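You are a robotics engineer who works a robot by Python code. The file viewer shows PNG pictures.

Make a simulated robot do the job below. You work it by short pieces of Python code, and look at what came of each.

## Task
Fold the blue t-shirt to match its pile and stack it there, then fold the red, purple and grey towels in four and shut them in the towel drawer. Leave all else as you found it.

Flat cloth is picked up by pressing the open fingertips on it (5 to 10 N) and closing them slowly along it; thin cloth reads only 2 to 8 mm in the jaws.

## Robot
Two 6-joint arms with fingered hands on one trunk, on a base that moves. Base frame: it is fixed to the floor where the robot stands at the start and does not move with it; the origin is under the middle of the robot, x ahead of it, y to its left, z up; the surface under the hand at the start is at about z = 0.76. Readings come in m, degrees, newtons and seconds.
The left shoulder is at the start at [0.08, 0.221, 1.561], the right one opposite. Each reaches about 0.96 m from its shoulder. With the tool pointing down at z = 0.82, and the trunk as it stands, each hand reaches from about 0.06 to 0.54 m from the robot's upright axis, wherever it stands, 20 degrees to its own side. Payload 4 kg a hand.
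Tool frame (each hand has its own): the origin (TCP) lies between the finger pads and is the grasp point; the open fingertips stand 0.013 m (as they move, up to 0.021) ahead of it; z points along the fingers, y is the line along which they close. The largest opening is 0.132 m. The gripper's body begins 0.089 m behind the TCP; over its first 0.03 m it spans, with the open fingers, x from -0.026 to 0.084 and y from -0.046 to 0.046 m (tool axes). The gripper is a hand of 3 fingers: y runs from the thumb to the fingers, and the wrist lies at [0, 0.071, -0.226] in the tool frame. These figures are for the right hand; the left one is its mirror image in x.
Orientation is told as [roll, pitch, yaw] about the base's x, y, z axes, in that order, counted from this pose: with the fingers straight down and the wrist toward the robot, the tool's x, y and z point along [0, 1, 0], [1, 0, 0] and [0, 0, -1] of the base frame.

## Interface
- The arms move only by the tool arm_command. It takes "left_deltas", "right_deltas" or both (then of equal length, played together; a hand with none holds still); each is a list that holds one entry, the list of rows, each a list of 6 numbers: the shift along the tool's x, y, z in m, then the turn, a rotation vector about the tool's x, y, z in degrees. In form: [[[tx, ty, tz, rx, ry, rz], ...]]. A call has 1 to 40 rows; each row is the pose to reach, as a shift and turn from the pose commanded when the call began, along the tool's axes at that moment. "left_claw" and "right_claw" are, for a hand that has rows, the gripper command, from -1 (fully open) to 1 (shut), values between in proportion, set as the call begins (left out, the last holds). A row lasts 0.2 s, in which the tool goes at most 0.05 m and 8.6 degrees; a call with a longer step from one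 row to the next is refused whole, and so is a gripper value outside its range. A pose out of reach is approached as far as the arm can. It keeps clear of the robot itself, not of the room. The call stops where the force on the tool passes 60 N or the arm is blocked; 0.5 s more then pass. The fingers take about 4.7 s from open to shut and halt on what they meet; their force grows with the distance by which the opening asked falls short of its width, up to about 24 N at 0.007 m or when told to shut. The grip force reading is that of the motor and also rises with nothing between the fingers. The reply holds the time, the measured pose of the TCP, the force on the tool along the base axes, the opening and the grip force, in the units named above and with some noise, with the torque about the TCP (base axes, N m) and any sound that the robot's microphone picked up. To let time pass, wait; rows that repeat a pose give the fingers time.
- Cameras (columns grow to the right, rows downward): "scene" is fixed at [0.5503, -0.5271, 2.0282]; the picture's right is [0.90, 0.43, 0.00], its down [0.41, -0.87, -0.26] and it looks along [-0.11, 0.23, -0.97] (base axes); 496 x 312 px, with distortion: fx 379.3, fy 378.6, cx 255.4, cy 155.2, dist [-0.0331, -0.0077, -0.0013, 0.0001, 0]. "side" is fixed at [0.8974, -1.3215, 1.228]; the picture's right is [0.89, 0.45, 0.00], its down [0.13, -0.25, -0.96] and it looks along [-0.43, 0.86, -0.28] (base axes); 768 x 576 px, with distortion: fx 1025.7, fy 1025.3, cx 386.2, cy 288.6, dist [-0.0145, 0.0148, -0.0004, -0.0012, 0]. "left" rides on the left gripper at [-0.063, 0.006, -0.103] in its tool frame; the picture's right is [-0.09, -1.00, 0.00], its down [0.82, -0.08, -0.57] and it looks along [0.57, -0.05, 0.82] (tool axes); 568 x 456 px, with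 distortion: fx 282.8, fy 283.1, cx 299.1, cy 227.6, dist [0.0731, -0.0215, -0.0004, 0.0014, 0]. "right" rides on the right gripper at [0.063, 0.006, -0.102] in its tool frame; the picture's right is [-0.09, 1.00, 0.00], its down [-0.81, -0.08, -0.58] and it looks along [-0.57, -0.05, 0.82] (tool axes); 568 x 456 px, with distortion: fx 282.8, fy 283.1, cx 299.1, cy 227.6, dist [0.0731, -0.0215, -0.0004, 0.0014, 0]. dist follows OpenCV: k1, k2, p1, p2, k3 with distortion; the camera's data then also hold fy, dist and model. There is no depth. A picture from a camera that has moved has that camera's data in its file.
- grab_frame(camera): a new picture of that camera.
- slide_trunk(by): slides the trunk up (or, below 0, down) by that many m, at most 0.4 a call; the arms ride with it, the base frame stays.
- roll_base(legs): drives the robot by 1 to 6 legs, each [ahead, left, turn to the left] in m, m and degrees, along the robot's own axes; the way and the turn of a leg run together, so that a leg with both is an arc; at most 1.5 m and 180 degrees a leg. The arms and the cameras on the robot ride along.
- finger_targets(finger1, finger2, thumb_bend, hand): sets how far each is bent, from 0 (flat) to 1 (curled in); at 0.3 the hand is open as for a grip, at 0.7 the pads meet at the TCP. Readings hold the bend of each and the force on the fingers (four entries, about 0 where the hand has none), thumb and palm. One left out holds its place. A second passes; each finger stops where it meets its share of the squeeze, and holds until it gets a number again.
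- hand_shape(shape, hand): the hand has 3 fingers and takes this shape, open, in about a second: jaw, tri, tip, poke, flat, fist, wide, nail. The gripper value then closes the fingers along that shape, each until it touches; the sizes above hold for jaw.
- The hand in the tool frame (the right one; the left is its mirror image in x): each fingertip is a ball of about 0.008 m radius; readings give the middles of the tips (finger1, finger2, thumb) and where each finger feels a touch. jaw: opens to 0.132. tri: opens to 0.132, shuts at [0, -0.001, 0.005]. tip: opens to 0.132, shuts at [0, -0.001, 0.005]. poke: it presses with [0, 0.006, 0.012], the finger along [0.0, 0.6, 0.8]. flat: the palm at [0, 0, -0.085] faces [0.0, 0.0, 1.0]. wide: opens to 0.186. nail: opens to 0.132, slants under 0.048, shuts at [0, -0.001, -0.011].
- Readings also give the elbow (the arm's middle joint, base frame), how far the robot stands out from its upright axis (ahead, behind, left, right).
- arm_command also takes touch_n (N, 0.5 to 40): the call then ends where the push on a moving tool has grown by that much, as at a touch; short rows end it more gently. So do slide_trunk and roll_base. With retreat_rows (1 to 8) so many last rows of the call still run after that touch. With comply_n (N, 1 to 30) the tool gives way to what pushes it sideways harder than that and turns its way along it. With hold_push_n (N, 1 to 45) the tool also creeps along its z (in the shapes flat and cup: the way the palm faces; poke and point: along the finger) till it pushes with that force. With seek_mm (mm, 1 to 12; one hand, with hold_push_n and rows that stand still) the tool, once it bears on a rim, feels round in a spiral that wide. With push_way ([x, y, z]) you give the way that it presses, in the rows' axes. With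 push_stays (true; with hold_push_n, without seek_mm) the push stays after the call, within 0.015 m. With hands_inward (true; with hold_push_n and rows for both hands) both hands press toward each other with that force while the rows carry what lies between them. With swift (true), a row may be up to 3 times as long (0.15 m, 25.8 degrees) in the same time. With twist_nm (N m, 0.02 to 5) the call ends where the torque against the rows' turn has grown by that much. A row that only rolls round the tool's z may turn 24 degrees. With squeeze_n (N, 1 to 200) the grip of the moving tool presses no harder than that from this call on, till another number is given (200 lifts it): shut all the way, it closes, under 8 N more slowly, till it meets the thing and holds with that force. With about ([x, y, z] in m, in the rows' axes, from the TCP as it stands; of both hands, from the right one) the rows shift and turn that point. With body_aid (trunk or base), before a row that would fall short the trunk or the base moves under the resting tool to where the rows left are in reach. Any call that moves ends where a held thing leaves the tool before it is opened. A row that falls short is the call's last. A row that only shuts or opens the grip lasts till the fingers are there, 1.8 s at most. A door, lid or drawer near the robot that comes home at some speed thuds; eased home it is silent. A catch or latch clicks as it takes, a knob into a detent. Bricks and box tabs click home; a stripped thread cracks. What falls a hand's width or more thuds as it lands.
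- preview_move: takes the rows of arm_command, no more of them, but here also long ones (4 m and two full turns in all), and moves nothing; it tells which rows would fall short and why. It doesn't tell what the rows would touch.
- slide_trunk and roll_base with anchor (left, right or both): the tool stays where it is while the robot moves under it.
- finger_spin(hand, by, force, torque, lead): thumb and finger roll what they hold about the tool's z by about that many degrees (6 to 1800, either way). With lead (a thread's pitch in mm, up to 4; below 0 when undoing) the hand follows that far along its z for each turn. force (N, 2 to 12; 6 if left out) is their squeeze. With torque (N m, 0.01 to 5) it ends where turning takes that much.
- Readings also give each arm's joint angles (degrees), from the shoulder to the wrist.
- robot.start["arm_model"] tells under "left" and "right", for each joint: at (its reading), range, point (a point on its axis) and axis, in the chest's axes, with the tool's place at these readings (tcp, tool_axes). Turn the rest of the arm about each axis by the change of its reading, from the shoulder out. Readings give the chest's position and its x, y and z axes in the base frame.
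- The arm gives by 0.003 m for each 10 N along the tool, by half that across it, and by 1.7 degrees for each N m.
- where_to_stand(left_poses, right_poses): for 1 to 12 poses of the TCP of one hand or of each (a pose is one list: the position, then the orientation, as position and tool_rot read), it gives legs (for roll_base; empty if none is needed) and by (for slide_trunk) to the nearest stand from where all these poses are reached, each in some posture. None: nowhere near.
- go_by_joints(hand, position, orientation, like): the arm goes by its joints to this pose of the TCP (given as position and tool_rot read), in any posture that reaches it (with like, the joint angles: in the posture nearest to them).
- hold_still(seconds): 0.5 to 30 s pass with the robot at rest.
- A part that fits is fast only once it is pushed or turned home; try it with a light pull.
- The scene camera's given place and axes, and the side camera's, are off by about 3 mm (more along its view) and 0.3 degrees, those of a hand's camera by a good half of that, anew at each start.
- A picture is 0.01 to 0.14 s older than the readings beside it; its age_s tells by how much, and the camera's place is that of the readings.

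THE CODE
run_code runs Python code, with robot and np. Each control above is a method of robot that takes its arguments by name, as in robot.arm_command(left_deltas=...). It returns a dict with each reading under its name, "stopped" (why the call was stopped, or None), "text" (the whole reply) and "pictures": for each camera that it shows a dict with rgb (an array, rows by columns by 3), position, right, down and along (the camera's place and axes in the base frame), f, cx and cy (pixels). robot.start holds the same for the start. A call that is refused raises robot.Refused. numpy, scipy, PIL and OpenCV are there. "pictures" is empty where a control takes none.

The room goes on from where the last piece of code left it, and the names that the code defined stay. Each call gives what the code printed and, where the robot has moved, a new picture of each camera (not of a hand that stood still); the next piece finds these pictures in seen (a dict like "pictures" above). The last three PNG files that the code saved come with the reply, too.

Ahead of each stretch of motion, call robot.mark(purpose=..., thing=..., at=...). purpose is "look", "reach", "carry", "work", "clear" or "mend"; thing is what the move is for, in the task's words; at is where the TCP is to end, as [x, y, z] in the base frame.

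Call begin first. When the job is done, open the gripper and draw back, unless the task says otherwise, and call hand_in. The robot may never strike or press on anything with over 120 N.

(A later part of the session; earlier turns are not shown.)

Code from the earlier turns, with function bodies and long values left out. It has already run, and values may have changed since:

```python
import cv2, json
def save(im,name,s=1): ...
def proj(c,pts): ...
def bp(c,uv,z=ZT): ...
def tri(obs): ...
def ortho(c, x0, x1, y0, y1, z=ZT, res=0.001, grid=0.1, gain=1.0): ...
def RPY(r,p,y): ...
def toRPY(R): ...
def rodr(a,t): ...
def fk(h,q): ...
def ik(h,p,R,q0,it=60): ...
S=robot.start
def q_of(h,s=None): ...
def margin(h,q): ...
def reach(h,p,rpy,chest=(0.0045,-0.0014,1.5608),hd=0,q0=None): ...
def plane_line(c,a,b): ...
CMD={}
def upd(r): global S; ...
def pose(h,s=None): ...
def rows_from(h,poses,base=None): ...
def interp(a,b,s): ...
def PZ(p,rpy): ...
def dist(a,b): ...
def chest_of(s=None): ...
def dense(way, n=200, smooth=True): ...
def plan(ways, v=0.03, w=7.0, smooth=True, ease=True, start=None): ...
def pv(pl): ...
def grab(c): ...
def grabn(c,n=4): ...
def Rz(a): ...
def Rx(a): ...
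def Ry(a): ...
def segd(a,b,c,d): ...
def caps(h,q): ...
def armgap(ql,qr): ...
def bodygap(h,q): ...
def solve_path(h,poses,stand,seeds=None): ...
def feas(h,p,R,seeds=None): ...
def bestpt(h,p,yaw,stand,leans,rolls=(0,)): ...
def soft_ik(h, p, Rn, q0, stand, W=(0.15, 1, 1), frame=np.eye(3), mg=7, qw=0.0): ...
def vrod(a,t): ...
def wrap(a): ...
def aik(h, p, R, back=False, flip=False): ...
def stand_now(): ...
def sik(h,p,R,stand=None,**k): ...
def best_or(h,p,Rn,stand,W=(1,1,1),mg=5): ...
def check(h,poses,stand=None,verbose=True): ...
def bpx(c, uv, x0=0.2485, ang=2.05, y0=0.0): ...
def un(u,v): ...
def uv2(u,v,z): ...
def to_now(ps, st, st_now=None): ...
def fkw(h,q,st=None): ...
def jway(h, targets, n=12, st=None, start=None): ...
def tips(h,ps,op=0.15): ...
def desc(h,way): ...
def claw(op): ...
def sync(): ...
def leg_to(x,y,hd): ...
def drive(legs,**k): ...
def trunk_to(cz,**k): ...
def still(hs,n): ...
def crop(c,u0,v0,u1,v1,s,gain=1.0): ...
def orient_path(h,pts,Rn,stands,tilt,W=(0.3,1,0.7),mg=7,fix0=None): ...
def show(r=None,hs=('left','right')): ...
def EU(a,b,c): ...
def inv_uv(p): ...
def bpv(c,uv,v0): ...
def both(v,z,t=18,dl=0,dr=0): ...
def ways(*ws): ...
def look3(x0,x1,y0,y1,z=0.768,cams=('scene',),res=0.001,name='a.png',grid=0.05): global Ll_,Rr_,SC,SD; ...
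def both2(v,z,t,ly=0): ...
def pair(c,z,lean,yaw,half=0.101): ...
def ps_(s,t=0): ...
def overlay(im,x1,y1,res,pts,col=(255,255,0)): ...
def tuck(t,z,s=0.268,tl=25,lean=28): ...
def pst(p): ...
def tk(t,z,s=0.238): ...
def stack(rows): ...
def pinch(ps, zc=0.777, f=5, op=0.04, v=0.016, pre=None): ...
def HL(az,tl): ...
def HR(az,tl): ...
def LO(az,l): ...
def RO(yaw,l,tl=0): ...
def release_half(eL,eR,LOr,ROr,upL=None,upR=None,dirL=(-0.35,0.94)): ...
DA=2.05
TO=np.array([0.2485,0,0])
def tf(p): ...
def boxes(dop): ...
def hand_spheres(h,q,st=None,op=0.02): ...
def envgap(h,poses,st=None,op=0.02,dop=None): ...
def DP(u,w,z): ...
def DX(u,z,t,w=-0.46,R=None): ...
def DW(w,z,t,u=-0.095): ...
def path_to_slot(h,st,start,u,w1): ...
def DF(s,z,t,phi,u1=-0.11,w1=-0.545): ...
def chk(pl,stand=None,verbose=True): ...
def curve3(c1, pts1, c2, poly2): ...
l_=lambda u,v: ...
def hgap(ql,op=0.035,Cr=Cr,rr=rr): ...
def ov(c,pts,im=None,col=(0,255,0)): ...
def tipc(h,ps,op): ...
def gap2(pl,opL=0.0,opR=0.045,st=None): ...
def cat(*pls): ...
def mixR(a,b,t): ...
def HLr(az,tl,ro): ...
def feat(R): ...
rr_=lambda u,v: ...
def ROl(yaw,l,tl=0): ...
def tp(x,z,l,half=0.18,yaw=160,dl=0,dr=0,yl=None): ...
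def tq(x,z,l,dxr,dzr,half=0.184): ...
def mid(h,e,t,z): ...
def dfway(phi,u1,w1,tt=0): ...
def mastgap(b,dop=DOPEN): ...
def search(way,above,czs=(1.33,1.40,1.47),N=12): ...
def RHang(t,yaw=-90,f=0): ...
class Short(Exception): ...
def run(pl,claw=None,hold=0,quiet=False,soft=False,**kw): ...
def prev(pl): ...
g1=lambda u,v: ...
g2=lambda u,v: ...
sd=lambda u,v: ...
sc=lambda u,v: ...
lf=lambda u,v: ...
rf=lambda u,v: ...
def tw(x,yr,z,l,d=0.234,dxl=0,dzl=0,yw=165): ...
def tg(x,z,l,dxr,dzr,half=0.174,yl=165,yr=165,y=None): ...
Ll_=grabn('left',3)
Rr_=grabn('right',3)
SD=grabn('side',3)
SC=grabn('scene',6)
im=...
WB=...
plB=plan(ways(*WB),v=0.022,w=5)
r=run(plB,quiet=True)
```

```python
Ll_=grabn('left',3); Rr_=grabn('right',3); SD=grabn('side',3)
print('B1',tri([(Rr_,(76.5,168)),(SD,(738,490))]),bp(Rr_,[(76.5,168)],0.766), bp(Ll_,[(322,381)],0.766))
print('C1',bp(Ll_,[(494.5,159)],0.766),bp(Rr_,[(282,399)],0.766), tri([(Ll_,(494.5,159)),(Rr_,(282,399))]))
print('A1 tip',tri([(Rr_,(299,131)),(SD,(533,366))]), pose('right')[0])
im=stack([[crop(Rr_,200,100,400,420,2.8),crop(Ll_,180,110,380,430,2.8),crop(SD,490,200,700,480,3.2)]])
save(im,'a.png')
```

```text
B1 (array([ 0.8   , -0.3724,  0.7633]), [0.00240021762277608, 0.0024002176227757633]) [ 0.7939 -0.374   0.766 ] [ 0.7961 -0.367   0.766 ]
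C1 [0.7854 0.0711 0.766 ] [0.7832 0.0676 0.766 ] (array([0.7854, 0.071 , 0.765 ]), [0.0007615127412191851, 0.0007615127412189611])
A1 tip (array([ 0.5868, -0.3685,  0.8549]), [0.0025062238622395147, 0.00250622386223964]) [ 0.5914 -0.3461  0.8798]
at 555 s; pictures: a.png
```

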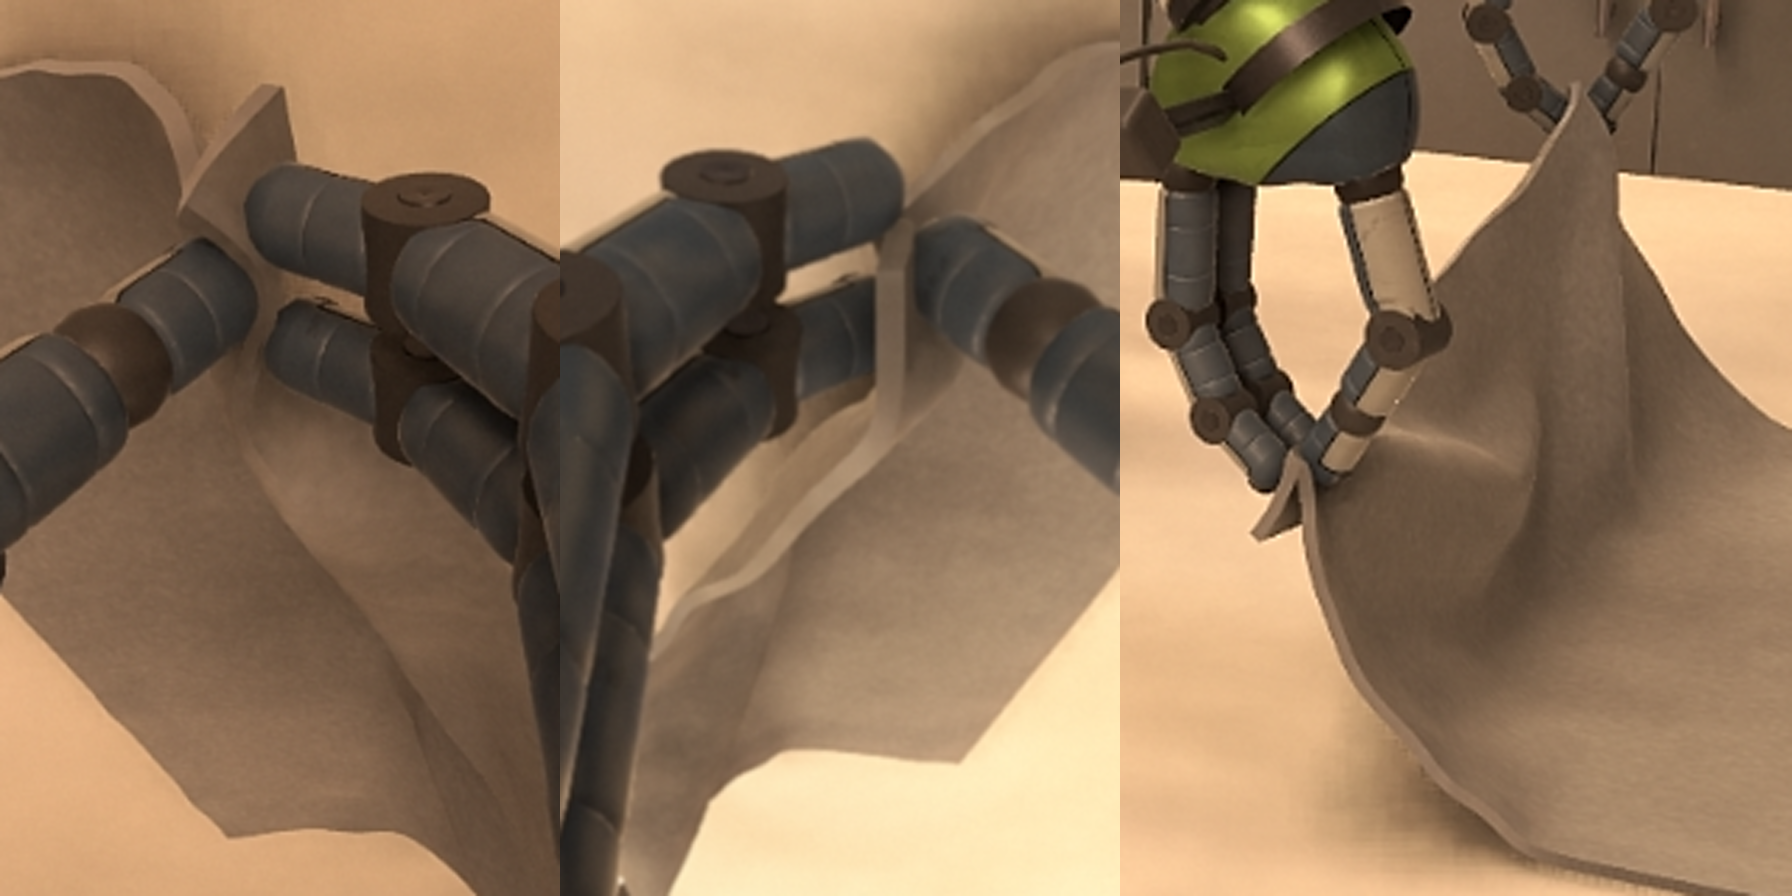

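```python
def th(pl_,pr_,l,yl=168,yr=168): return {'left':(np.array(pl_),ROl(yl,l)),'right':(np.array(pr_),RO(yr,l))}
WC=[th([0.648,0.054,0.892],[0.648,-0.347,0.867],5,166,166),th([0.715,0.056,0.848],[0.706,-0.347,0.833],6),th([0.750,0.056,0.792],[0.736,-0.347,0.794],6)]
plC=plan(ways(*WC),v=0.018,w=5)
print(chk(plC)); prev(plC)
robot.mark(purpose='work',thing='grey towel, first fold',at=[0.736,-0.347,0.794])
r=run(plC,quiet=True); show(r); print(S['left_fingertips'],S['right_fingertips'])
look3(0.5,0.9,-0.43,0.13,z=0.772,cams=('scene',),res=0.0006,name='b.png',grid=0.05)
```

```text
left margin 21.4 (row 6/14) jump 6.0 body 0.09 worst q [  -5.  -11.   87.  -20.  -34. -151.] end [  -4.    6.   53.  -34.  -17. -136.]
right margin 35.0 (row 6/14) jump 4.3 body 0.09 worst q [ -10.  -10.   83.  -29.  -33. -137.] end [  -8.    3.   58.  -40.  -21. -126.]
  arm gap 0.182 body 0.084 first step 2
True
preview: every row is in reach
left fingertips at the last pose, as now bent (base frame): [[0.74, 0.067, 0.785], [0.748, 0.044, 0.787], [0.759, 0.059, 0.788]]
right fingertips at the last pose, as now bent (base frame): [[0.729, -0.359, 0.787], [0.733, -0.335, 0.789], [0.746, -0.35, 0.791]]
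t 557.9 stopped  base [0.2237, -0.1641, 0.9] cz 1.5826
  left [0.7497, 0.0566, 0.7929] [1.4, 5.9, -167.7] F [1.0, -0.1, 0.0] T [-0.03, 0.13, 0.01] open 0.0 gf 24.1 q [-3, 5, 56, -32, -18, -138]
  right [0.7353, -0.3474, 0.7941] [-1.5, 5.7, 167.9] F [-0.3, -1.2, 1.1] T [0.22, 0.0, 0.07] open 0.0 gf 24.5 q [-8, 2, 60, -39, -22, -127]
[[-0.0121, 0.0079, 0.0051], [0.012, 0.0048, 0.0045], [0.0, -0.0088, 0.0048]] [[0.0121, 0.0043, 0.0058], [-0.0117, 0.0038, 0.005], [-0.0003, -0.0116, 0.0043]]
at 558 s; pictures: scene, right, left, side, b.png
```

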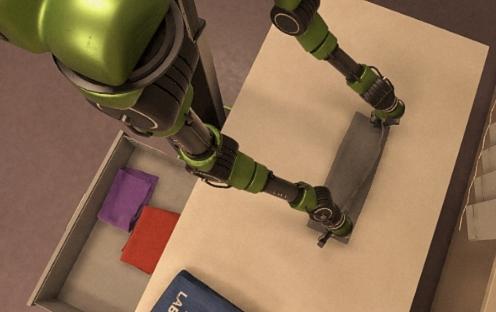

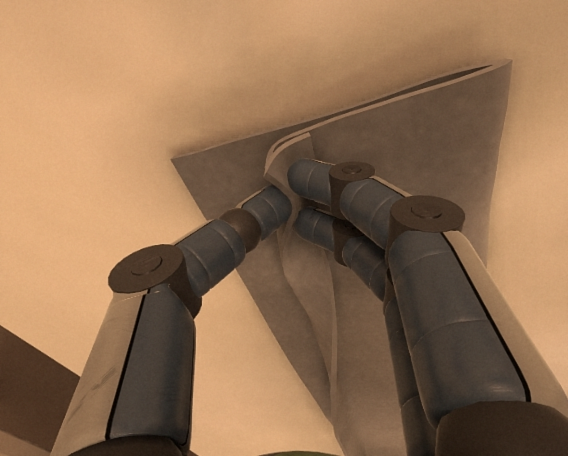

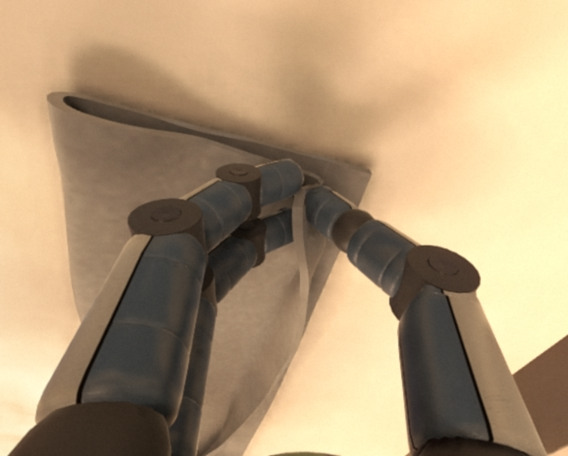

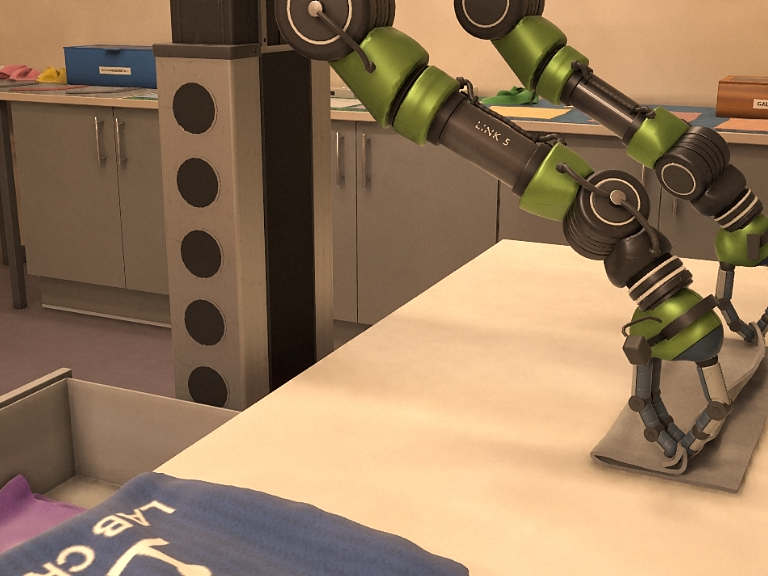

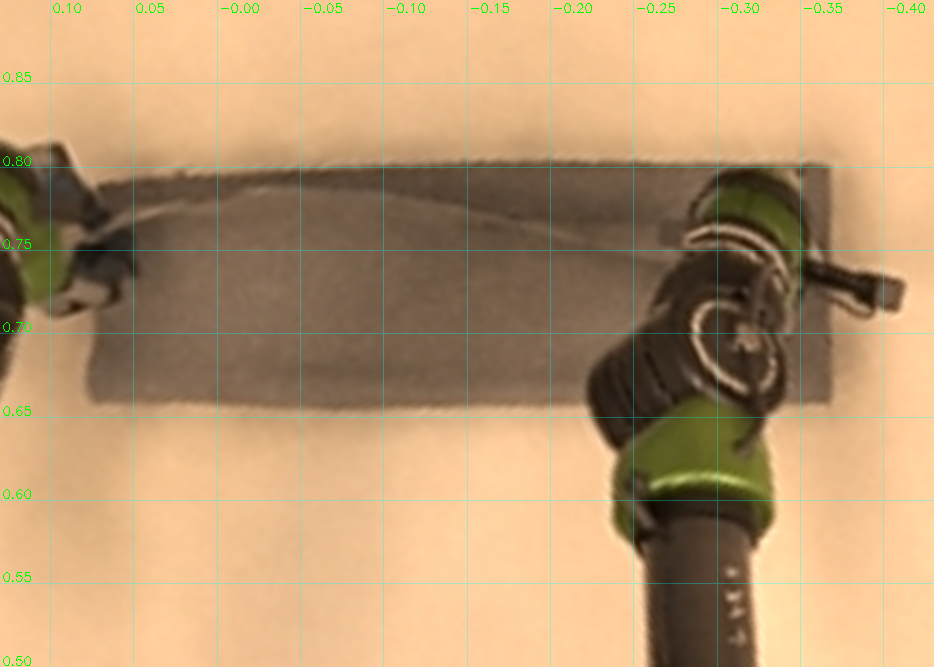

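```python
print(TO,DA)
SC=grabn('scene',6)
# drawer in drawer coordinates
def dortho(c,z,u0=-0.42,u1=0.05,w0=-1.05,w1=-0.28,res=0.0008):
    us=np.arange(u1,u0,-res); ws=np.arange(w1,w0,-res)
    W,U=np.meshgrid(ws,us); P=(np.c_[U.ravel(),W.ravel(),np.zeros(U.size)]@Rz(DA).T)+TO+[0,0,z]
    uv=proj(c,P).reshape(U.shape+(2,)).astype(np.float32)
    im=cv2.remap(np.ascontiguousarray(c['rgb']).astype(np.uint8),uv[...,0],uv[...,1],cv2.INTER_CUBIC)
    im=np.clip(im*1.5,0,255).astype(np.uint8)
    for u in np.arange(-0.4,0.05,0.05):
        r=int((u1-u)/res); cv2.line(im,(0,r),(im.shape[1],r),(0,255,200),1) if False else None
        im[r,::3]=(0,255,200); cv2.putText(im,'%.2f'%u,(2,r-2),0,0.4,(0,255,0))
    for w in np.arange(-1.0,-0.29,0.05):
        cc=int((w1-w)/res); im[::3,cc]=(0,255,200); cv2.putText(im,'%.2f'%w,(cc+2,12),0,0.4,(0,255,0))
    return im
save(dortho(SC,0.59),'a.png')
```

```text
[0.2485 0.     0.    ] 2.05
at 558 s; pictures: a.png
```

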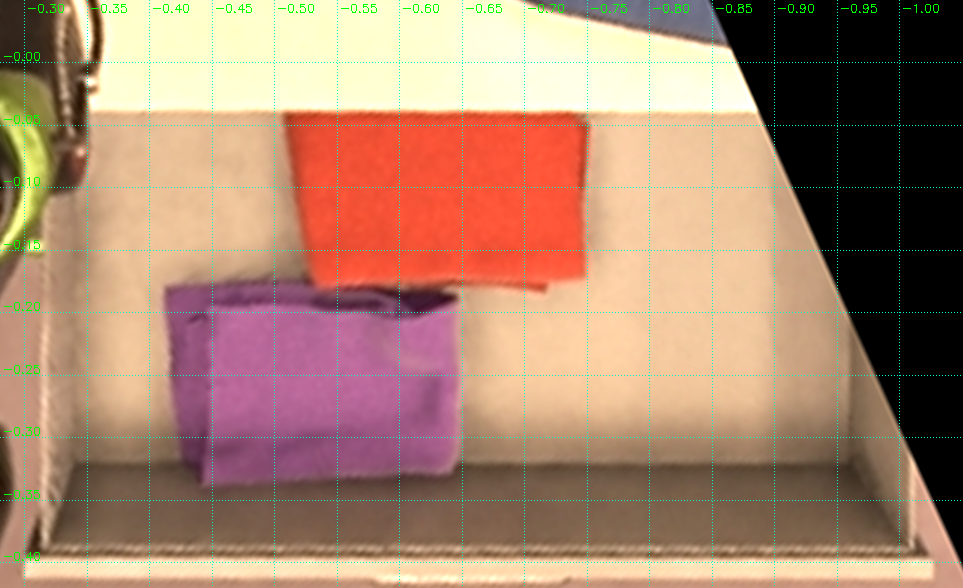

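```python
def DG(s,z,t,u1,w1,sg):
    # sg=+1: hand travels to the right (as for purple); -1: to the left. yaw -90 either way
    return (DP(u1,w1+sg*s,z),Rz(DA)@Rx(sg*t)@RPY(0,0,-90))
a=DF(0.1,0.7,20,180,-0.261,-0.88); b=DG(0.1,0.7,20,-0.261,-0.88,1); print(dist(a,b))
k1=[(0.222,0.895,20),(0.235,0.83,20),(0.205,0.798,20),(0.133,0.742,18),(0.068,0.678,14),(0.015,0.623,10),(-0.003,0.604,8)]
k2=[(0.222,0.895,0),(0.235,0.83,3),(0.205,0.798,6),(0.133,0.742,10),(0.068,0.678,12),(0.015,0.623,12),(-0.003,0.604,12)]
def search2(way,czs=(1.40,1.47),N=8):
    P=np.array([p for p,R in way]); RR=np.array([R for p,R in way]); out=[]
    for bx in np.arange(-0.34,0.0,0.06):
        for by in np.arange(-0.8,-0.25,0.06):
            for hd in (0,-15,-30):
                if mastgap((bx,by,hd))<0.05: continue
                for cz in czs:
                    q,m=sik('right',P,RR,(bx,by,hd,cz))
                    if m.min()>10 and np.abs(np.diff(q,axis=0)).max()<40:
                        bg=min(bodygap('right',x) for x in q[[0,3,-1]])
                        if bg>0.04: out.append((np.hypot(bx-0.22,by+0.164)+abs(hd)*0.004,round(bx,2),round(by,2),hd,cz,round(m.min()),round(bg,3),q[0].round(0),q[-1].round(0)))
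    out.sort(key=lambda a:a[0]); print(len(out))
    for o in out[:N]: print(o[1:])
    return out
way1=[DG(*k,-0.257,-0.885,1) for k in k1]; way2=[DG(*k,-0.257,-0.69,-1) for k in k2]
import time; t0=time.time()
o1=search2(way1); o2=search2(way2); print(time.time()-t0)
```

```text
(np.float64(2.6020852139652106e-17), np.float64(1.0169459911720348e-14))
47
(np.float64(-0.16), np.float64(-0.68), 0, 1.47, 24, np.float64(0.058), array([-39., -38., 123.,  57., -56., 105.]), array([ 41., -14.,  56.,  33., -81.,  29.]))
(np.float64(-0.28), np.float64(-0.62), 0, 1.4, 16, np.float64(0.053), array([ -6., -24., 127.,  60., -93., 103.]), array([ 34.,  -5.,  65.,  37., -92.,  44.]))
(np.float64(-0.22), np.float64(-0.68), 0, 1.4, 16, np.float64(0.056), array([-27., -31., 131.,  55., -74., 112.]), array([ 30., -17.,  75.,  39., -89.,  46.]))
(np.float64(-0.22), np.float64(-0.68), 0, 1.47, 28, np.float64(0.064), array([-27., -30., 119.,  58., -68., 102.]), array([ 30.,  -7.,  50.,  40., -77.,  36.]))
(np.float64(-0.16), np.float64(-0.74), 0, 1.47, 27, np.float64(0.06), array([-54., -31., 120.,  48., -46., 121.]), array([ 19., -18.,  58.,  47., -71.,  40.]))
(np.float64(-0.22), np.float64(-0.62), -15, 1.4, 18, np.float64(0.078), array([-24., -24., 127.,  59., -91., 105.]), array([ 17.,  -6.,  66.,  38., -91.,  45.]))
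(np.float64(-0.22), np.float64(-0.62), -15, 1.47, 12, np.float64(0.087), array([-24., -24., 115.,  60., -85.,  95.]), array([ 17.,   6.,  34.,  39., -76.,  33.]))
(np.float64(-0.28), np.float64(-0.56), -15, 1.4, 11, np.float64(0.1), array([ -10.,  -14.,  120.,   62., -103.,  100.]), array([ 20.,   8.,  49.,  36., -91.,  42.]))
6
(np.float64(-0.16), np.float64(-0.8), 0, 1.47, 13, np.float64(0.082), array([-14., -43., 131.,  40., -81.,  98.]), array([-71.,  10.,  35.,  28., -21., 135.]))
(np.float64(-0.28), np.float64(-0.8), 0, 1.4, 13, np.float64(0.082), array([  -7.,  -21.,  132.,   41., -102.,  107.]), array([-54.,   8.,  54.,  26., -42., 125.]))
(np.float64(-0.22), np.float64(-0.8), -15, 1.4, 14, np.float64(0.086), array([ -25.,  -21.,  131.,   40., -101.,  109.]), array([-70.,  10.,  51.,  26., -41., 126.]))
(np.float64(-0.34), np.float64(-0.8), 0, 1.4, 10, np.float64(0.103), array([  -6.,  -12.,  124.,   42., -105.,  107.]), array([-47.,  16.,  42.,  30., -42., 115.]))
(np.float64(-0.28), np.float64(-0.8), -15, 1.4, 12, np.float64(0.104), array([ -23.,  -12.,  124.,   41., -103.,  109.]), array([-63.,  18.,  39.,  31., -40., 115.]))
(np.float64(-0.22), np.float64(-0.8), -30, 1.4, 11, np.float64(0.064), array([ -37.,  -12.,  124.,   41., -104.,  108.]), array([-78.,  18.,  40.,  30., -41., 115.]))
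0.149946928024292
at 558 s; pictures: none, as the robot has not moved
```

```python
print({k:v for k,v in S.items() if 'out' in k or 'elbow' in k})
for st in [(-0.22,-0.68,0,1.47),(-0.22,-0.65,-5,1.45),(-0.22,-0.63,-10,1.44)]:
    q,m=sik('right',np.array([p for p,R in way1]),np.array([R for p,R in way1]),st)
    print(st,m.round(0),mastgap(st[:3]).round(3),[round(bodygap('right',x),3) for x in q[[0,3,-1]]],envgap('right',way1,st,0.0))
rel1=[(-0.003,0.605,8),(-0.005,0.607,8),(-0.009,0.612,8),(-0.014,0.62,7),(-0.018,0.632,6),(-0.02,0.65,5),(-0.018,0.675,4),(-0.01,0.72,4)]
print(envgap('right',[DG(*k,-0.257,-0.885,1) for k in rel1],(-0.22,-0.65,-5,1.45),0.036))
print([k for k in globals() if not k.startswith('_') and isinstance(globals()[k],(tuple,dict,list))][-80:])
```

```text
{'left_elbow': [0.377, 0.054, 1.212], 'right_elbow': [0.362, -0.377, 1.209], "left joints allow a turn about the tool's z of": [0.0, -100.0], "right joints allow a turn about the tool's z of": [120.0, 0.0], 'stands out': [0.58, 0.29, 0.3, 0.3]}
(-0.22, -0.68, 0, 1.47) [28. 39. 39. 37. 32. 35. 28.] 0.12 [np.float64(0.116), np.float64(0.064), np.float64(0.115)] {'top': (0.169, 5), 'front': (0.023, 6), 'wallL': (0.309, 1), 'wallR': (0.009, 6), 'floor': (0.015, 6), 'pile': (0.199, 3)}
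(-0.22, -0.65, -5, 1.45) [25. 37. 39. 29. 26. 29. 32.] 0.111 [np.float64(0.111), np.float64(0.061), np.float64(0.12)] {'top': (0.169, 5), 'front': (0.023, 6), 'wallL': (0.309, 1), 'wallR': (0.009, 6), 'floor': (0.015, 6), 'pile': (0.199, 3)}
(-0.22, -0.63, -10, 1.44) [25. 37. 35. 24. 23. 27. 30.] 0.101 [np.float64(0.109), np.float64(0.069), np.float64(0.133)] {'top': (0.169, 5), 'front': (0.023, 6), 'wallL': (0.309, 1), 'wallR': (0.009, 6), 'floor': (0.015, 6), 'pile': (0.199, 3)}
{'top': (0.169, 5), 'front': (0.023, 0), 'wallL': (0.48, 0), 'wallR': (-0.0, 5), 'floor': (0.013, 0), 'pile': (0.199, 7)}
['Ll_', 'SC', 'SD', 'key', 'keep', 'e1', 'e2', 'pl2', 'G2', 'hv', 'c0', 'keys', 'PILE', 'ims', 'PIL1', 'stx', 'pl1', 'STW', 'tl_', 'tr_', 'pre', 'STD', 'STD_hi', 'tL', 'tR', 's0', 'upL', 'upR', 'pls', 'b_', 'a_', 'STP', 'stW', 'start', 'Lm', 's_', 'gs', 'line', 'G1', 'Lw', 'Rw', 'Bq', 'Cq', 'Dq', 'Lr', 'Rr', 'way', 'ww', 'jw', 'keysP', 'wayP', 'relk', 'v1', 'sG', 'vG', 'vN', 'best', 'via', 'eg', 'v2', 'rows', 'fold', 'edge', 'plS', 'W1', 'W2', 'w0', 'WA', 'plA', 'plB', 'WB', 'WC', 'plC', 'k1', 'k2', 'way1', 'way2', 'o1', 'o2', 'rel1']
at 558 s; pictures: none, as the robot has not moved
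```

```python
pl_,Rl_=CMD['left']; pr_,Rr0=CMD['right']
dR=[(0,0),(0.001,0.0005),(0.004,0.002),(0.011,0.005),(0.021,0.009),(0.033,0.015),(0.045,0.024),(0.053,0.038),(0.056,0.056),(0.056,0.07)]
dL=[(0,0),(0,0.0005),(0.001,0.002),(0.003,0.005),(0.006,0.01),(0.009,0.017),(0.012,0.027),(0.014,0.04),(0.014,0.056),(0.012,0.07)]
plR={'left':[(pl_+[a,0,b],Rl_) for a,b in dL],'right':[(pr_+[a,0,b],Ry(-0.9*i)@Rr0) for i,(a,b) in enumerate(dR)]}
print(chk(plR))
robot.mark(purpose='clear',thing='grey towel',at=[0.792,-0.347,0.864])
r=run(plR,claw={'left':claw(0.03),'right':claw(0.034)},quiet=True); show(r)
look3(0.58,0.9,-0.43,0.13,z=0.772,cams=('scene',),res=0.0006,name='b.png',grid=0.05)
```

```text
left margin 19.9 (row 9/10) jump 4.6 body 0.16 worst q [  -4.    1.   73.  -19.  -31. -152.] end [  -4.    1.   73.  -19.  -31. -152.]
right margin 35.2 (row 5/10) jump 5.0 body 0.15 worst q [  -7.    4.   57.  -47.  -19. -119.] end [  -7.    2.   70.  -37.  -24. -131.]
  arm gap 0.197 body 0.152 first step 2
True
t 561.3 stopped  base [0.2237, -0.1641, 0.9] cz 1.5826
  left [0.7622, 0.0572, 0.8621] [1.4, 5.8, -167.7] F [0.5, 0.2, -0.2] T [-0.04, 0.04, -0.02] open 0.0296 gf 0.2 q [-3, 1, 74, -18, -31, -153]
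  right [0.791, -0.3472, 0.8639] [-3.2, 13.7, 167.5] F [0.2, -0.8, 0.1] T [0.12, 0.04, 0.04] open 0.0339 gf 0.0 q [-8, 1, 71, -37, -24, -131]
at 561 s; pictures: scene, right, left, side, b.png
```

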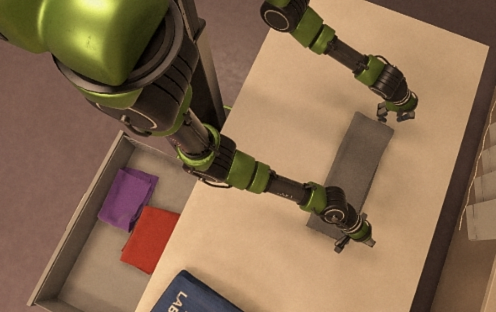

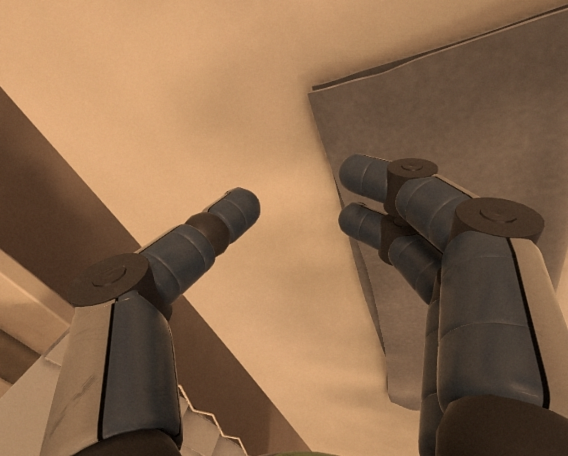

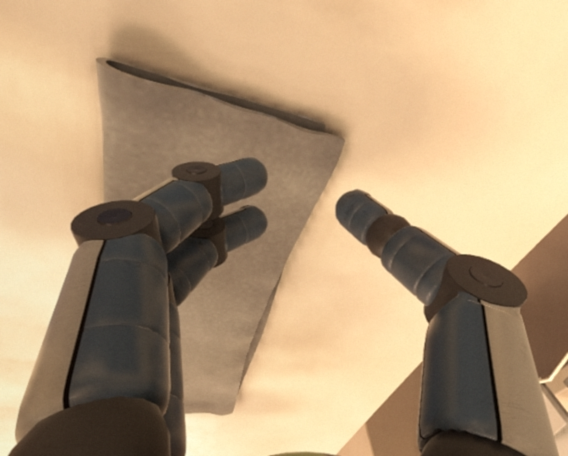

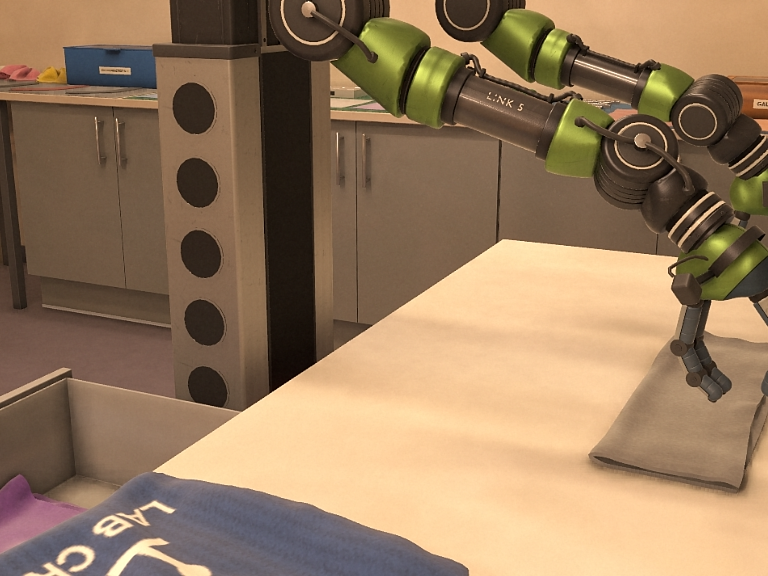

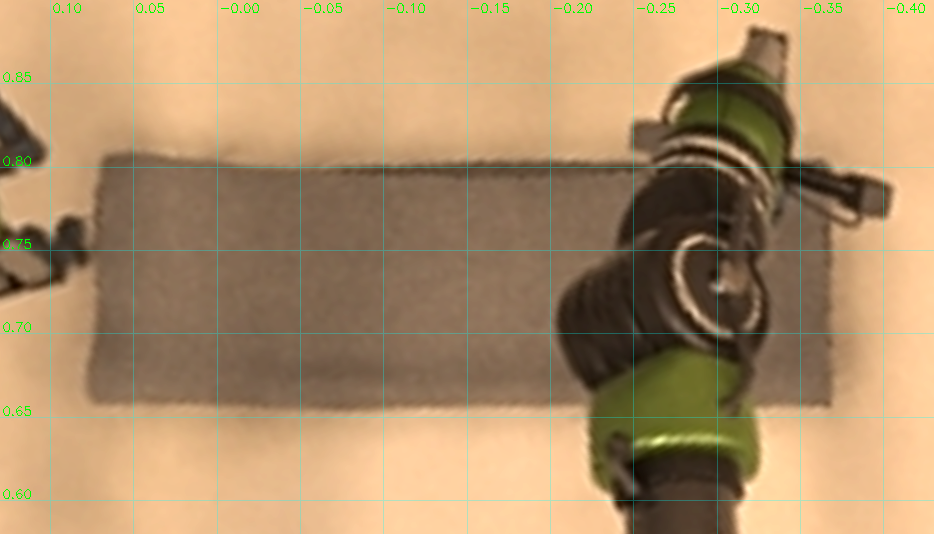

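```python
Ll_=grabn('left',3); Rr_=grabn('right',3); SD=grabn('side',3)
print('L end',bp(Ll_,[(97,59),(110,60),(220,96),(344,138)],0.771))
print('R end',bp(Rr_,[(309,93),(420,58),(567,8)],0.771), bp(SD,[(590,455),(741,486)],0.771))
gM=np.array([0.724,-0.1485]); RM=RPY(0,0,-90.5)
tgt=(np.r_[gM,0.825],RM)
print(sik('right',tgt[0],tgt[1]),sik('right',np.r_[gM,0.779],RM))
for l in (18,22,28):
    via=(np.array([0.75,-0.26,0.90]),Ry(-l)@RPY(0,0,40))
    via2=(np.array([0.735,-0.19,0.875]),Ry(-l*0.6)@RPY(0,0,-45))
    print(l,sik('right',*via),sik('right',*via2))
for yaw in range(168,-100,-20):
    f=(168-yaw)/258; p=np.array([0.791,-0.347,0.864])*(1-f)+np.r_[gM,0.85]*f+[0,0,0.05*np.sin(np.pi*f)]
    print(yaw,[ (sik('right',p,Ry(-l)@RPY(0,0,yaw))[0][0].round(0).tolist()) for l in (0,22)])
```

```text
L end [[0.6542 0.0685 0.771 ]
 [0.6604 0.07   0.771 ]
 [0.7179 0.0696 0.771 ]
 [0.802  0.067  0.771 ]]
R end [[ 0.7992 -0.372   0.771 ]
 [ 0.7363 -0.3726  0.771 ]
 [ 0.6774 -0.3743  0.771 ]] [[ 0.6551 -0.3715  0.771 ]
 [ 0.804  -0.3739  0.771 ]]
(array([[-20.7564,  18.5444,  44.1971,  46.2935, -55.6305,  87.4633]]), array([22.0785])) (array([[-20.7564,  31.5231,  12.1187,  59.3053, -43.9409,  67.5321]]), array([-12.3803]))
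18 (array([[ -20.9166,   12.9981,   67.0776,  -17.6331, -102.3086,  -14.5368]]), array([12.6914])) (array([[-17.4551,  14.6971,  60.2629,  31.9812, -85.659 ,  55.1177]]), array([29.341]))
22 (array([[-21.6983,  10.4767,  70.1536, -18.6127, -99.6352, -12.545 ]]), array([15.3648])) (array([[-17.8478,  12.9737,  62.6849,  31.3734, -84.0149,  54.778 ]]), array([30.9851]))
28 (array([[-22.9568,   6.9986,  73.7975, -20.3152, -95.1337,  -9.2016]]), array([19.8663])) (array([[-18.4675,  10.5387,  65.8712,  30.4606, -81.284 ,  54.1724]]), array([33.716]))
168 [[-6.0, 9.0, 66.0, -20.0, -38.0, -149.0], [-8.0, -1.0, 70.0, -63.0, -17.0, -105.0]]
148 [[-11.0, 10.0, 66.0, -35.0, -51.0, -119.0], [-14.0, -1.0, 72.0, -64.0, -36.0, -86.0]]
128 [[-15.0, 12.0, 64.0, -41.0, -66.0, -98.0], [-19.0, 1.0, 72.0, -59.0, -54.0, -73.0]]
108 [[-18.0, 16.0, 61.0, -41.0, -80.0, -81.0], [-22.0, 4.0, 72.0, -52.0, -70.0, -61.0]]
88 [[-19.0, 21.0, 55.0, -37.0, -93.0, -64.0], [-23.0, 7.0, 71.0, -44.0, -83.0, -48.0]]
68 [[-19.0, 25.0, 49.0, -29.0, -102.0, -47.0], [-23.0, 10.0, 70.0, -35.0, -93.0, -34.0]]
48 [[-19.0, 29.0, 44.0, -18.0, -108.0, -28.0], [-23.0, 12.0, 69.0, -23.0, -99.0, -18.0]]
28 [[-18.0, 31.0, 39.0, -6.0, -110.0, -9.0], [-22.0, 13.0, 69.0, -11.0, -102.0, -2.0]]
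8 [[-17.0, 31.0, 38.0, 7.0, -109.0, 10.0], [-21.0, 12.0, 69.0, 2.0, -100.0, 15.0]]
-12 [[-17.0, 30.0, 39.0, 19.0, -104.0, 28.0], [-20.0, 11.0, 69.0, 14.0, -94.0, 31.0]]
-32 [[-16.0, 27.0, 43.0, 30.0, -97.0, 46.0], [-20.0, 9.0, 70.0, 24.0, -85.0, 45.0]]
-52 [[-17.0, 23.0, 47.0, 37.0, -87.0, 62.0], [-21.0, 7.0, 70.0, 32.0, -72.0, 59.0]]
-72 [[-18.0, 19.0, 51.0, 42.0, -74.0, 78.0], [-23.0, 4.0, 69.0, 38.0, -57.0, 71.0]]
-92 [[-21.0, 15.0, 54.0, 43.0, -59.0, 94.0], [-26.0, 3.0, 67.0, 43.0, -39.0, 84.0]]
at 561 s; pictures: none, as the robot has not moved
```

```python
gM=np.array([0.726,-0.150]); RM=RPY(0,0,-90)
stM=(stand_now()[0],stand_now()[1],stand_now()[2],1.508); dz=stand_now()[3]-stM[3]
print(sik('right',np.r_[gM,0.779],RM,stM), sik('right',np.r_[gM-[0.02,0],1.015],RHang(12,-88),stM))
via=(np.array([0.755,-0.255,0.915]),Ry(-24)@RPY(0,0,40))
tgt=(np.r_[gM,0.826+dz],RM)
wr=jway('right',[via,tgt],n=14)
PL=(np.array([0.60,0.16,1.06]),ROl(160,20))
print(sik('left',*PL))
wl=jway('left',[PL],n=14)
plT=plan({'right':wr,'left':wl},v=0.03,w=8.0)
print(chk(plT)); print(len(plT['right'])); print(min(tips('right',ps)[:,2].min() for ps in plT['right']), gap2(plT) if False else '')
```

```text
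(array([[-20.4525,  15.369 ,  54.4296,  43.2313, -61.1634,  92.6816]]), array([32.311])) (array([[-15.4335,   6.4557, 103.2321,  49.8762, -91.4287, 114.2764]]), array([23.5713]))
(array([[ 25.4266, -32.7435, 129.3866,  15.5708, -39.2213, 169.5918]]), array([2.4082]))
right margin 14.4 (row 24/48) jump 5.5 body 0.15 worst q [ -22.   10.   73.  -18. -101.  -10.] end [-20.  12.  68.  40. -68. 100.]
left margin 2.4 (row 47/48) jump 7.3 body -0.01 worst q [ 25. -33. 129.  16. -39. 170.] end [ 25. -33. 129.  16. -39. 170.]
  arm gap 0.158 body -0.013 first step 4
False
48
0.8349034354891064
at 561 s; pictures: none, as the robot has not moved
```

```python
out=[]
for x in (0.58,0.62,0.66):
  for y in (0.06,0.1,0.14):
    for z in (1.0,1.04):
      for yaw in (160,140,120):
        for l in (6,16):
          q,m=sik('left',np.array([x,y,z]),ROl(yaw,l)); bg=bodygap('left',q[0])
          if m[0]>22 and bg>0.07: out.append((round(m[0]),round(bg,3),x,y,z,yaw,l,q[0].round(0)))
for o in sorted(out,key=lambda a:(a[2],-a[5]))[:14]: print(o)
```

```text
(24, np.float64(0.08), 0.58, 0.06, 1.0, 160, 6, array([  -8.,  -30.,  123.,  -23.,  -52., -145.]))
(25, np.float64(0.085), 0.58, 0.06, 1.0, 160, 16, array([ -10.,  -36.,  122.,  -33.,  -39., -132.]))
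(25, np.float64(0.094), 0.58, 0.06, 1.0, 140, 6, array([ -13.,  -28.,  122.,  -35.,  -65., -119.]))
(25, np.float64(0.1), 0.58, 0.06, 1.0, 140, 16, array([ -16.,  -33.,  122.,  -45.,  -56., -106.]))
(27, np.float64(0.1), 0.58, 0.06, 1.0, 120, 6, array([ -16.,  -24.,  120.,  -41.,  -80., -101.]))
(26, np.float64(0.106), 0.58, 0.06, 1.0, 120, 16, array([-19., -30., 121., -47., -72., -89.]))
(26, np.float64(0.078), 0.58, 0.1, 1.0, 120, 6, array([  -6.,  -26.,  121.,  -38.,  -74., -109.]))
(25, np.float64(0.079), 0.58, 0.1, 1.0, 120, 16, array([ -7., -31., 122., -43., -63., -98.]))
(25, np.float64(0.081), 0.62, 0.06, 1.0, 160, 6, array([  -7.,  -24.,  119.,  -21.,  -54., -147.]))
(28, np.float64(0.08), 0.62, 0.06, 1.0, 160, 16, array([  -8.,  -30.,  119.,  -29.,  -40., -137.]))
(29, np.float64(0.092), 0.62, 0.06, 1.0, 140, 6, array([ -11.,  -22.,  118.,  -34.,  -66., -122.]))
(29, np.float64(0.094), 0.62, 0.06, 1.0, 140, 16, array([ -13.,  -27.,  118.,  -42.,  -56., -111.]))
(23, np.float64(0.092), 0.62, 0.06, 1.04, 140, 6, array([ -11.,  -21.,  124.,  -33.,  -72., -126.]))
(29, np.float64(0.074), 0.62, 0.1, 1.0, 140, 6, array([  -2.,  -22.,  118.,  -29.,  -61., -131.]))
at 561 s; pictures: none, as the robot has not moved
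```

```python
PL=(np.array([0.62,0.07,1.025]),ROl(140,14))
wl=jway('left',[PL],n=14)
plT=plan({'right':wr,'left':wl},v=0.03,w=8.3)
ok=chk(plT); print(ok,len(plT['right'])); prev(plT)
if ok:
    robot.mark(purpose='reach',thing='grey towel, middle',at=[0.726,-0.15,0.779])
    r=run(plT,claw={'right':claw(0.05)},quiet=True); show(r)
    trunk_to(1.508); show()
    look3(0.6,0.86,-0.42,0.12,z=0.772,cams=('scene',),res=0.0006,name='b.png',grid=0.05)
```

```text
right margin 14.4 (row 16/34) jump 8.3 body 0.15 worst q [ -22.   10.   73.  -19. -101.  -10.] end [-20.  12.  68.  40. -68. 100.]
left margin 20.4 (row 0/34) jump 1.8 body 0.09 worst q [  -4.    1.   73.  -20.  -31. -152.] end [ -10.  -27.  123.  -37.  -59. -119.]
  arm gap 0.090 body 0.086 first step 4
True 34
preview: right hand would fall short: row 24, 25, 26, 27, 28, 29, 30, 31, 32, 33, 34 (row 24: joint 6 at its end (1 is at the shoulder); short by 0.002 m and 143.0 degrees; another posture of the arm reaches the last pose; with body_aid the robot looks for a place from which the rows are in reach)
left finge
t 569.6 stopped  base [0.2237, -0.1641, 0.9] cz 1.5826
  left [0.6197, 0.0705, 1.0261] [9.1, 10.5, -139.1] F [1.2, -0.4, 0.1] T [0.04, 0.18, 0.03] open 0.0296 gf 0.0 q [-10, -27, 124, -37, -59, -119]
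  right [0.7249, -0.15, 0.9012] [-0.1, -0.2, -90.1] F [-0.2, -1.4, 1.0] T [0.19, -0.05, 0.01] open 0.0491 gf 0.1 q [-21, 12, 69, 40, -69, 101]
t 571.1 stopped  base [0.2237, -0.1641, 0.9] cz 1.5084
  left [0.6194, 0.0711, 0.9518] [9.1, 10.5, -139.1] F [1.0, -0.2, 0.8] T [0.02, 0.15, 0.01] open 0.0296 gf 0.0 q [-10, -27, 124, -36, -59, -119]
  right [0.7246, -0.1502, 0.8262] [-0.1, -0.2, -90.1] F [0.0, -1.5, 0.9] T [0.23, 0.0, 0.01] open 0.0491 gf 0.0 q [-21, 12, 69, 40, -69, 101]
at 571 s; pictures: scene, right, left, side, b.png
```

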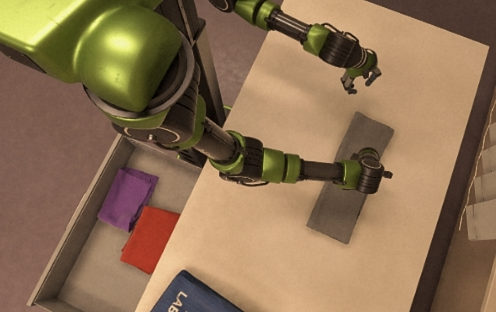

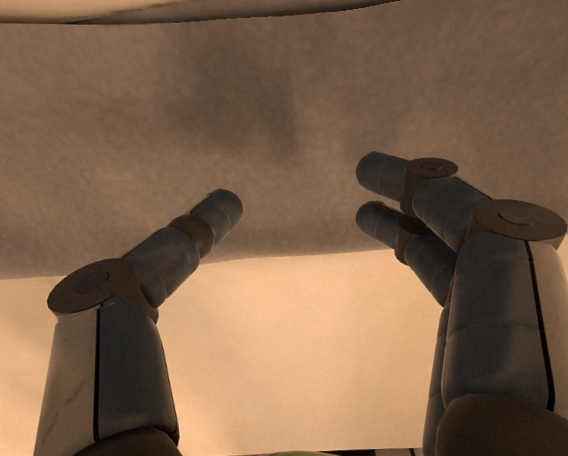

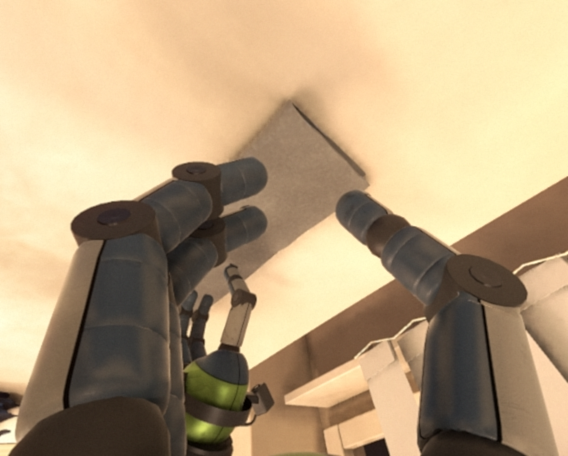

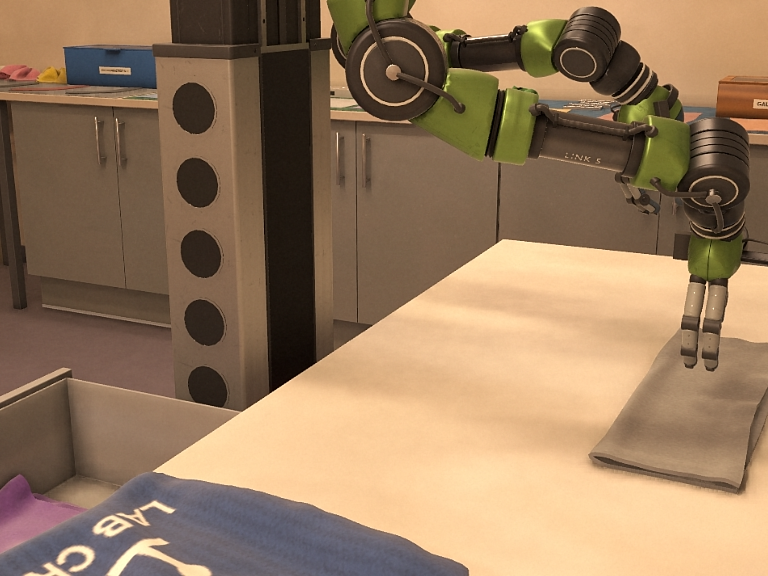

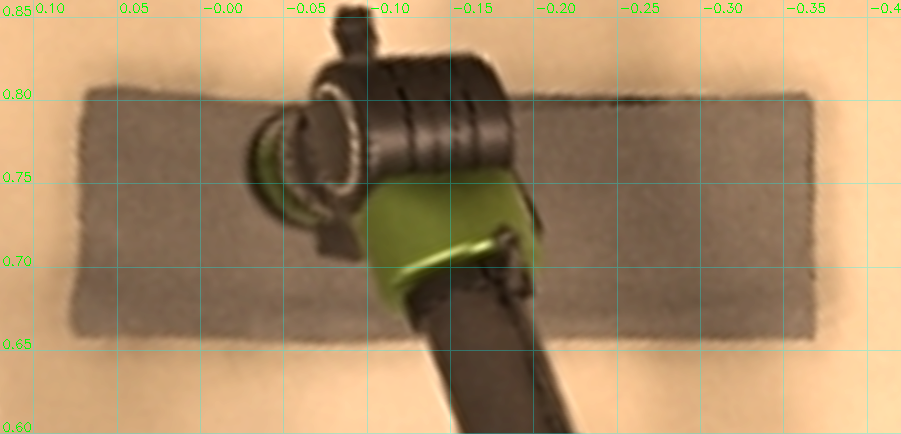

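```python
Rr_=grabn('right',3)
e=bp(Rr_,[(284,20),(284,14),(284,257)],0.772); print(e)
xm=float((e[0,0]+e[2,0])/2); print(xm)
gM=np.array([np.clip(xm,0.72,0.729),-0.150])
robot.mark(purpose='reach',thing='grey towel, middle',at=[float(gM[0]),-0.15,0.779])
r=pinch({'right':(gM,RM)},zc=0.781,f=7,op=0.05)
print(S['right_fingertips'])
Rr_=grabn('right',3); SD=grabn('side',3); Ll_=grabn('left',3)
save(stack([[crop(Rr_,160,60,440,320,3),crop(SD,580,330,768,500,4.59)]]),'a.png')
```

```text
[[ 0.7887 -0.1492  0.772 ]
 [ 0.7907 -0.1494  0.772 ]
 [ 0.6533 -0.1323  0.772 ]]
0.7210015370833559
t 574.1 stopped  base [0.2237, -0.1641, 0.9] cz 1.5084
  right [0.7218, -0.1497, 0.7795] [0.0, 0.3, -90.1] F [-1.2, -1.7, 6.7] T [0.11, -0.01, 0.01] open 0.0499 gf 0.0 q [-21, 14, 56, 43, -61, 93]
t 578.5 stopped  base [0.2237, -0.1641, 0.9] cz 1.5084
  right [0.7225, -0.1498, 0.7794] [0.2, 0.4, -90.0] F [0.9, -2.9, 7.1] T [0.12, 0.0, 0.04] open 0.0086 gf 23.7 q [-21, 14, 56, 43, -61, 93]
[[0.0113, 0.0106, 0.0051], [-0.0127, 0.0091, 0.0034], [0.0001, -0.0114, 0.0028]]
at 579 s; pictures: scene, right, side, a.png
```

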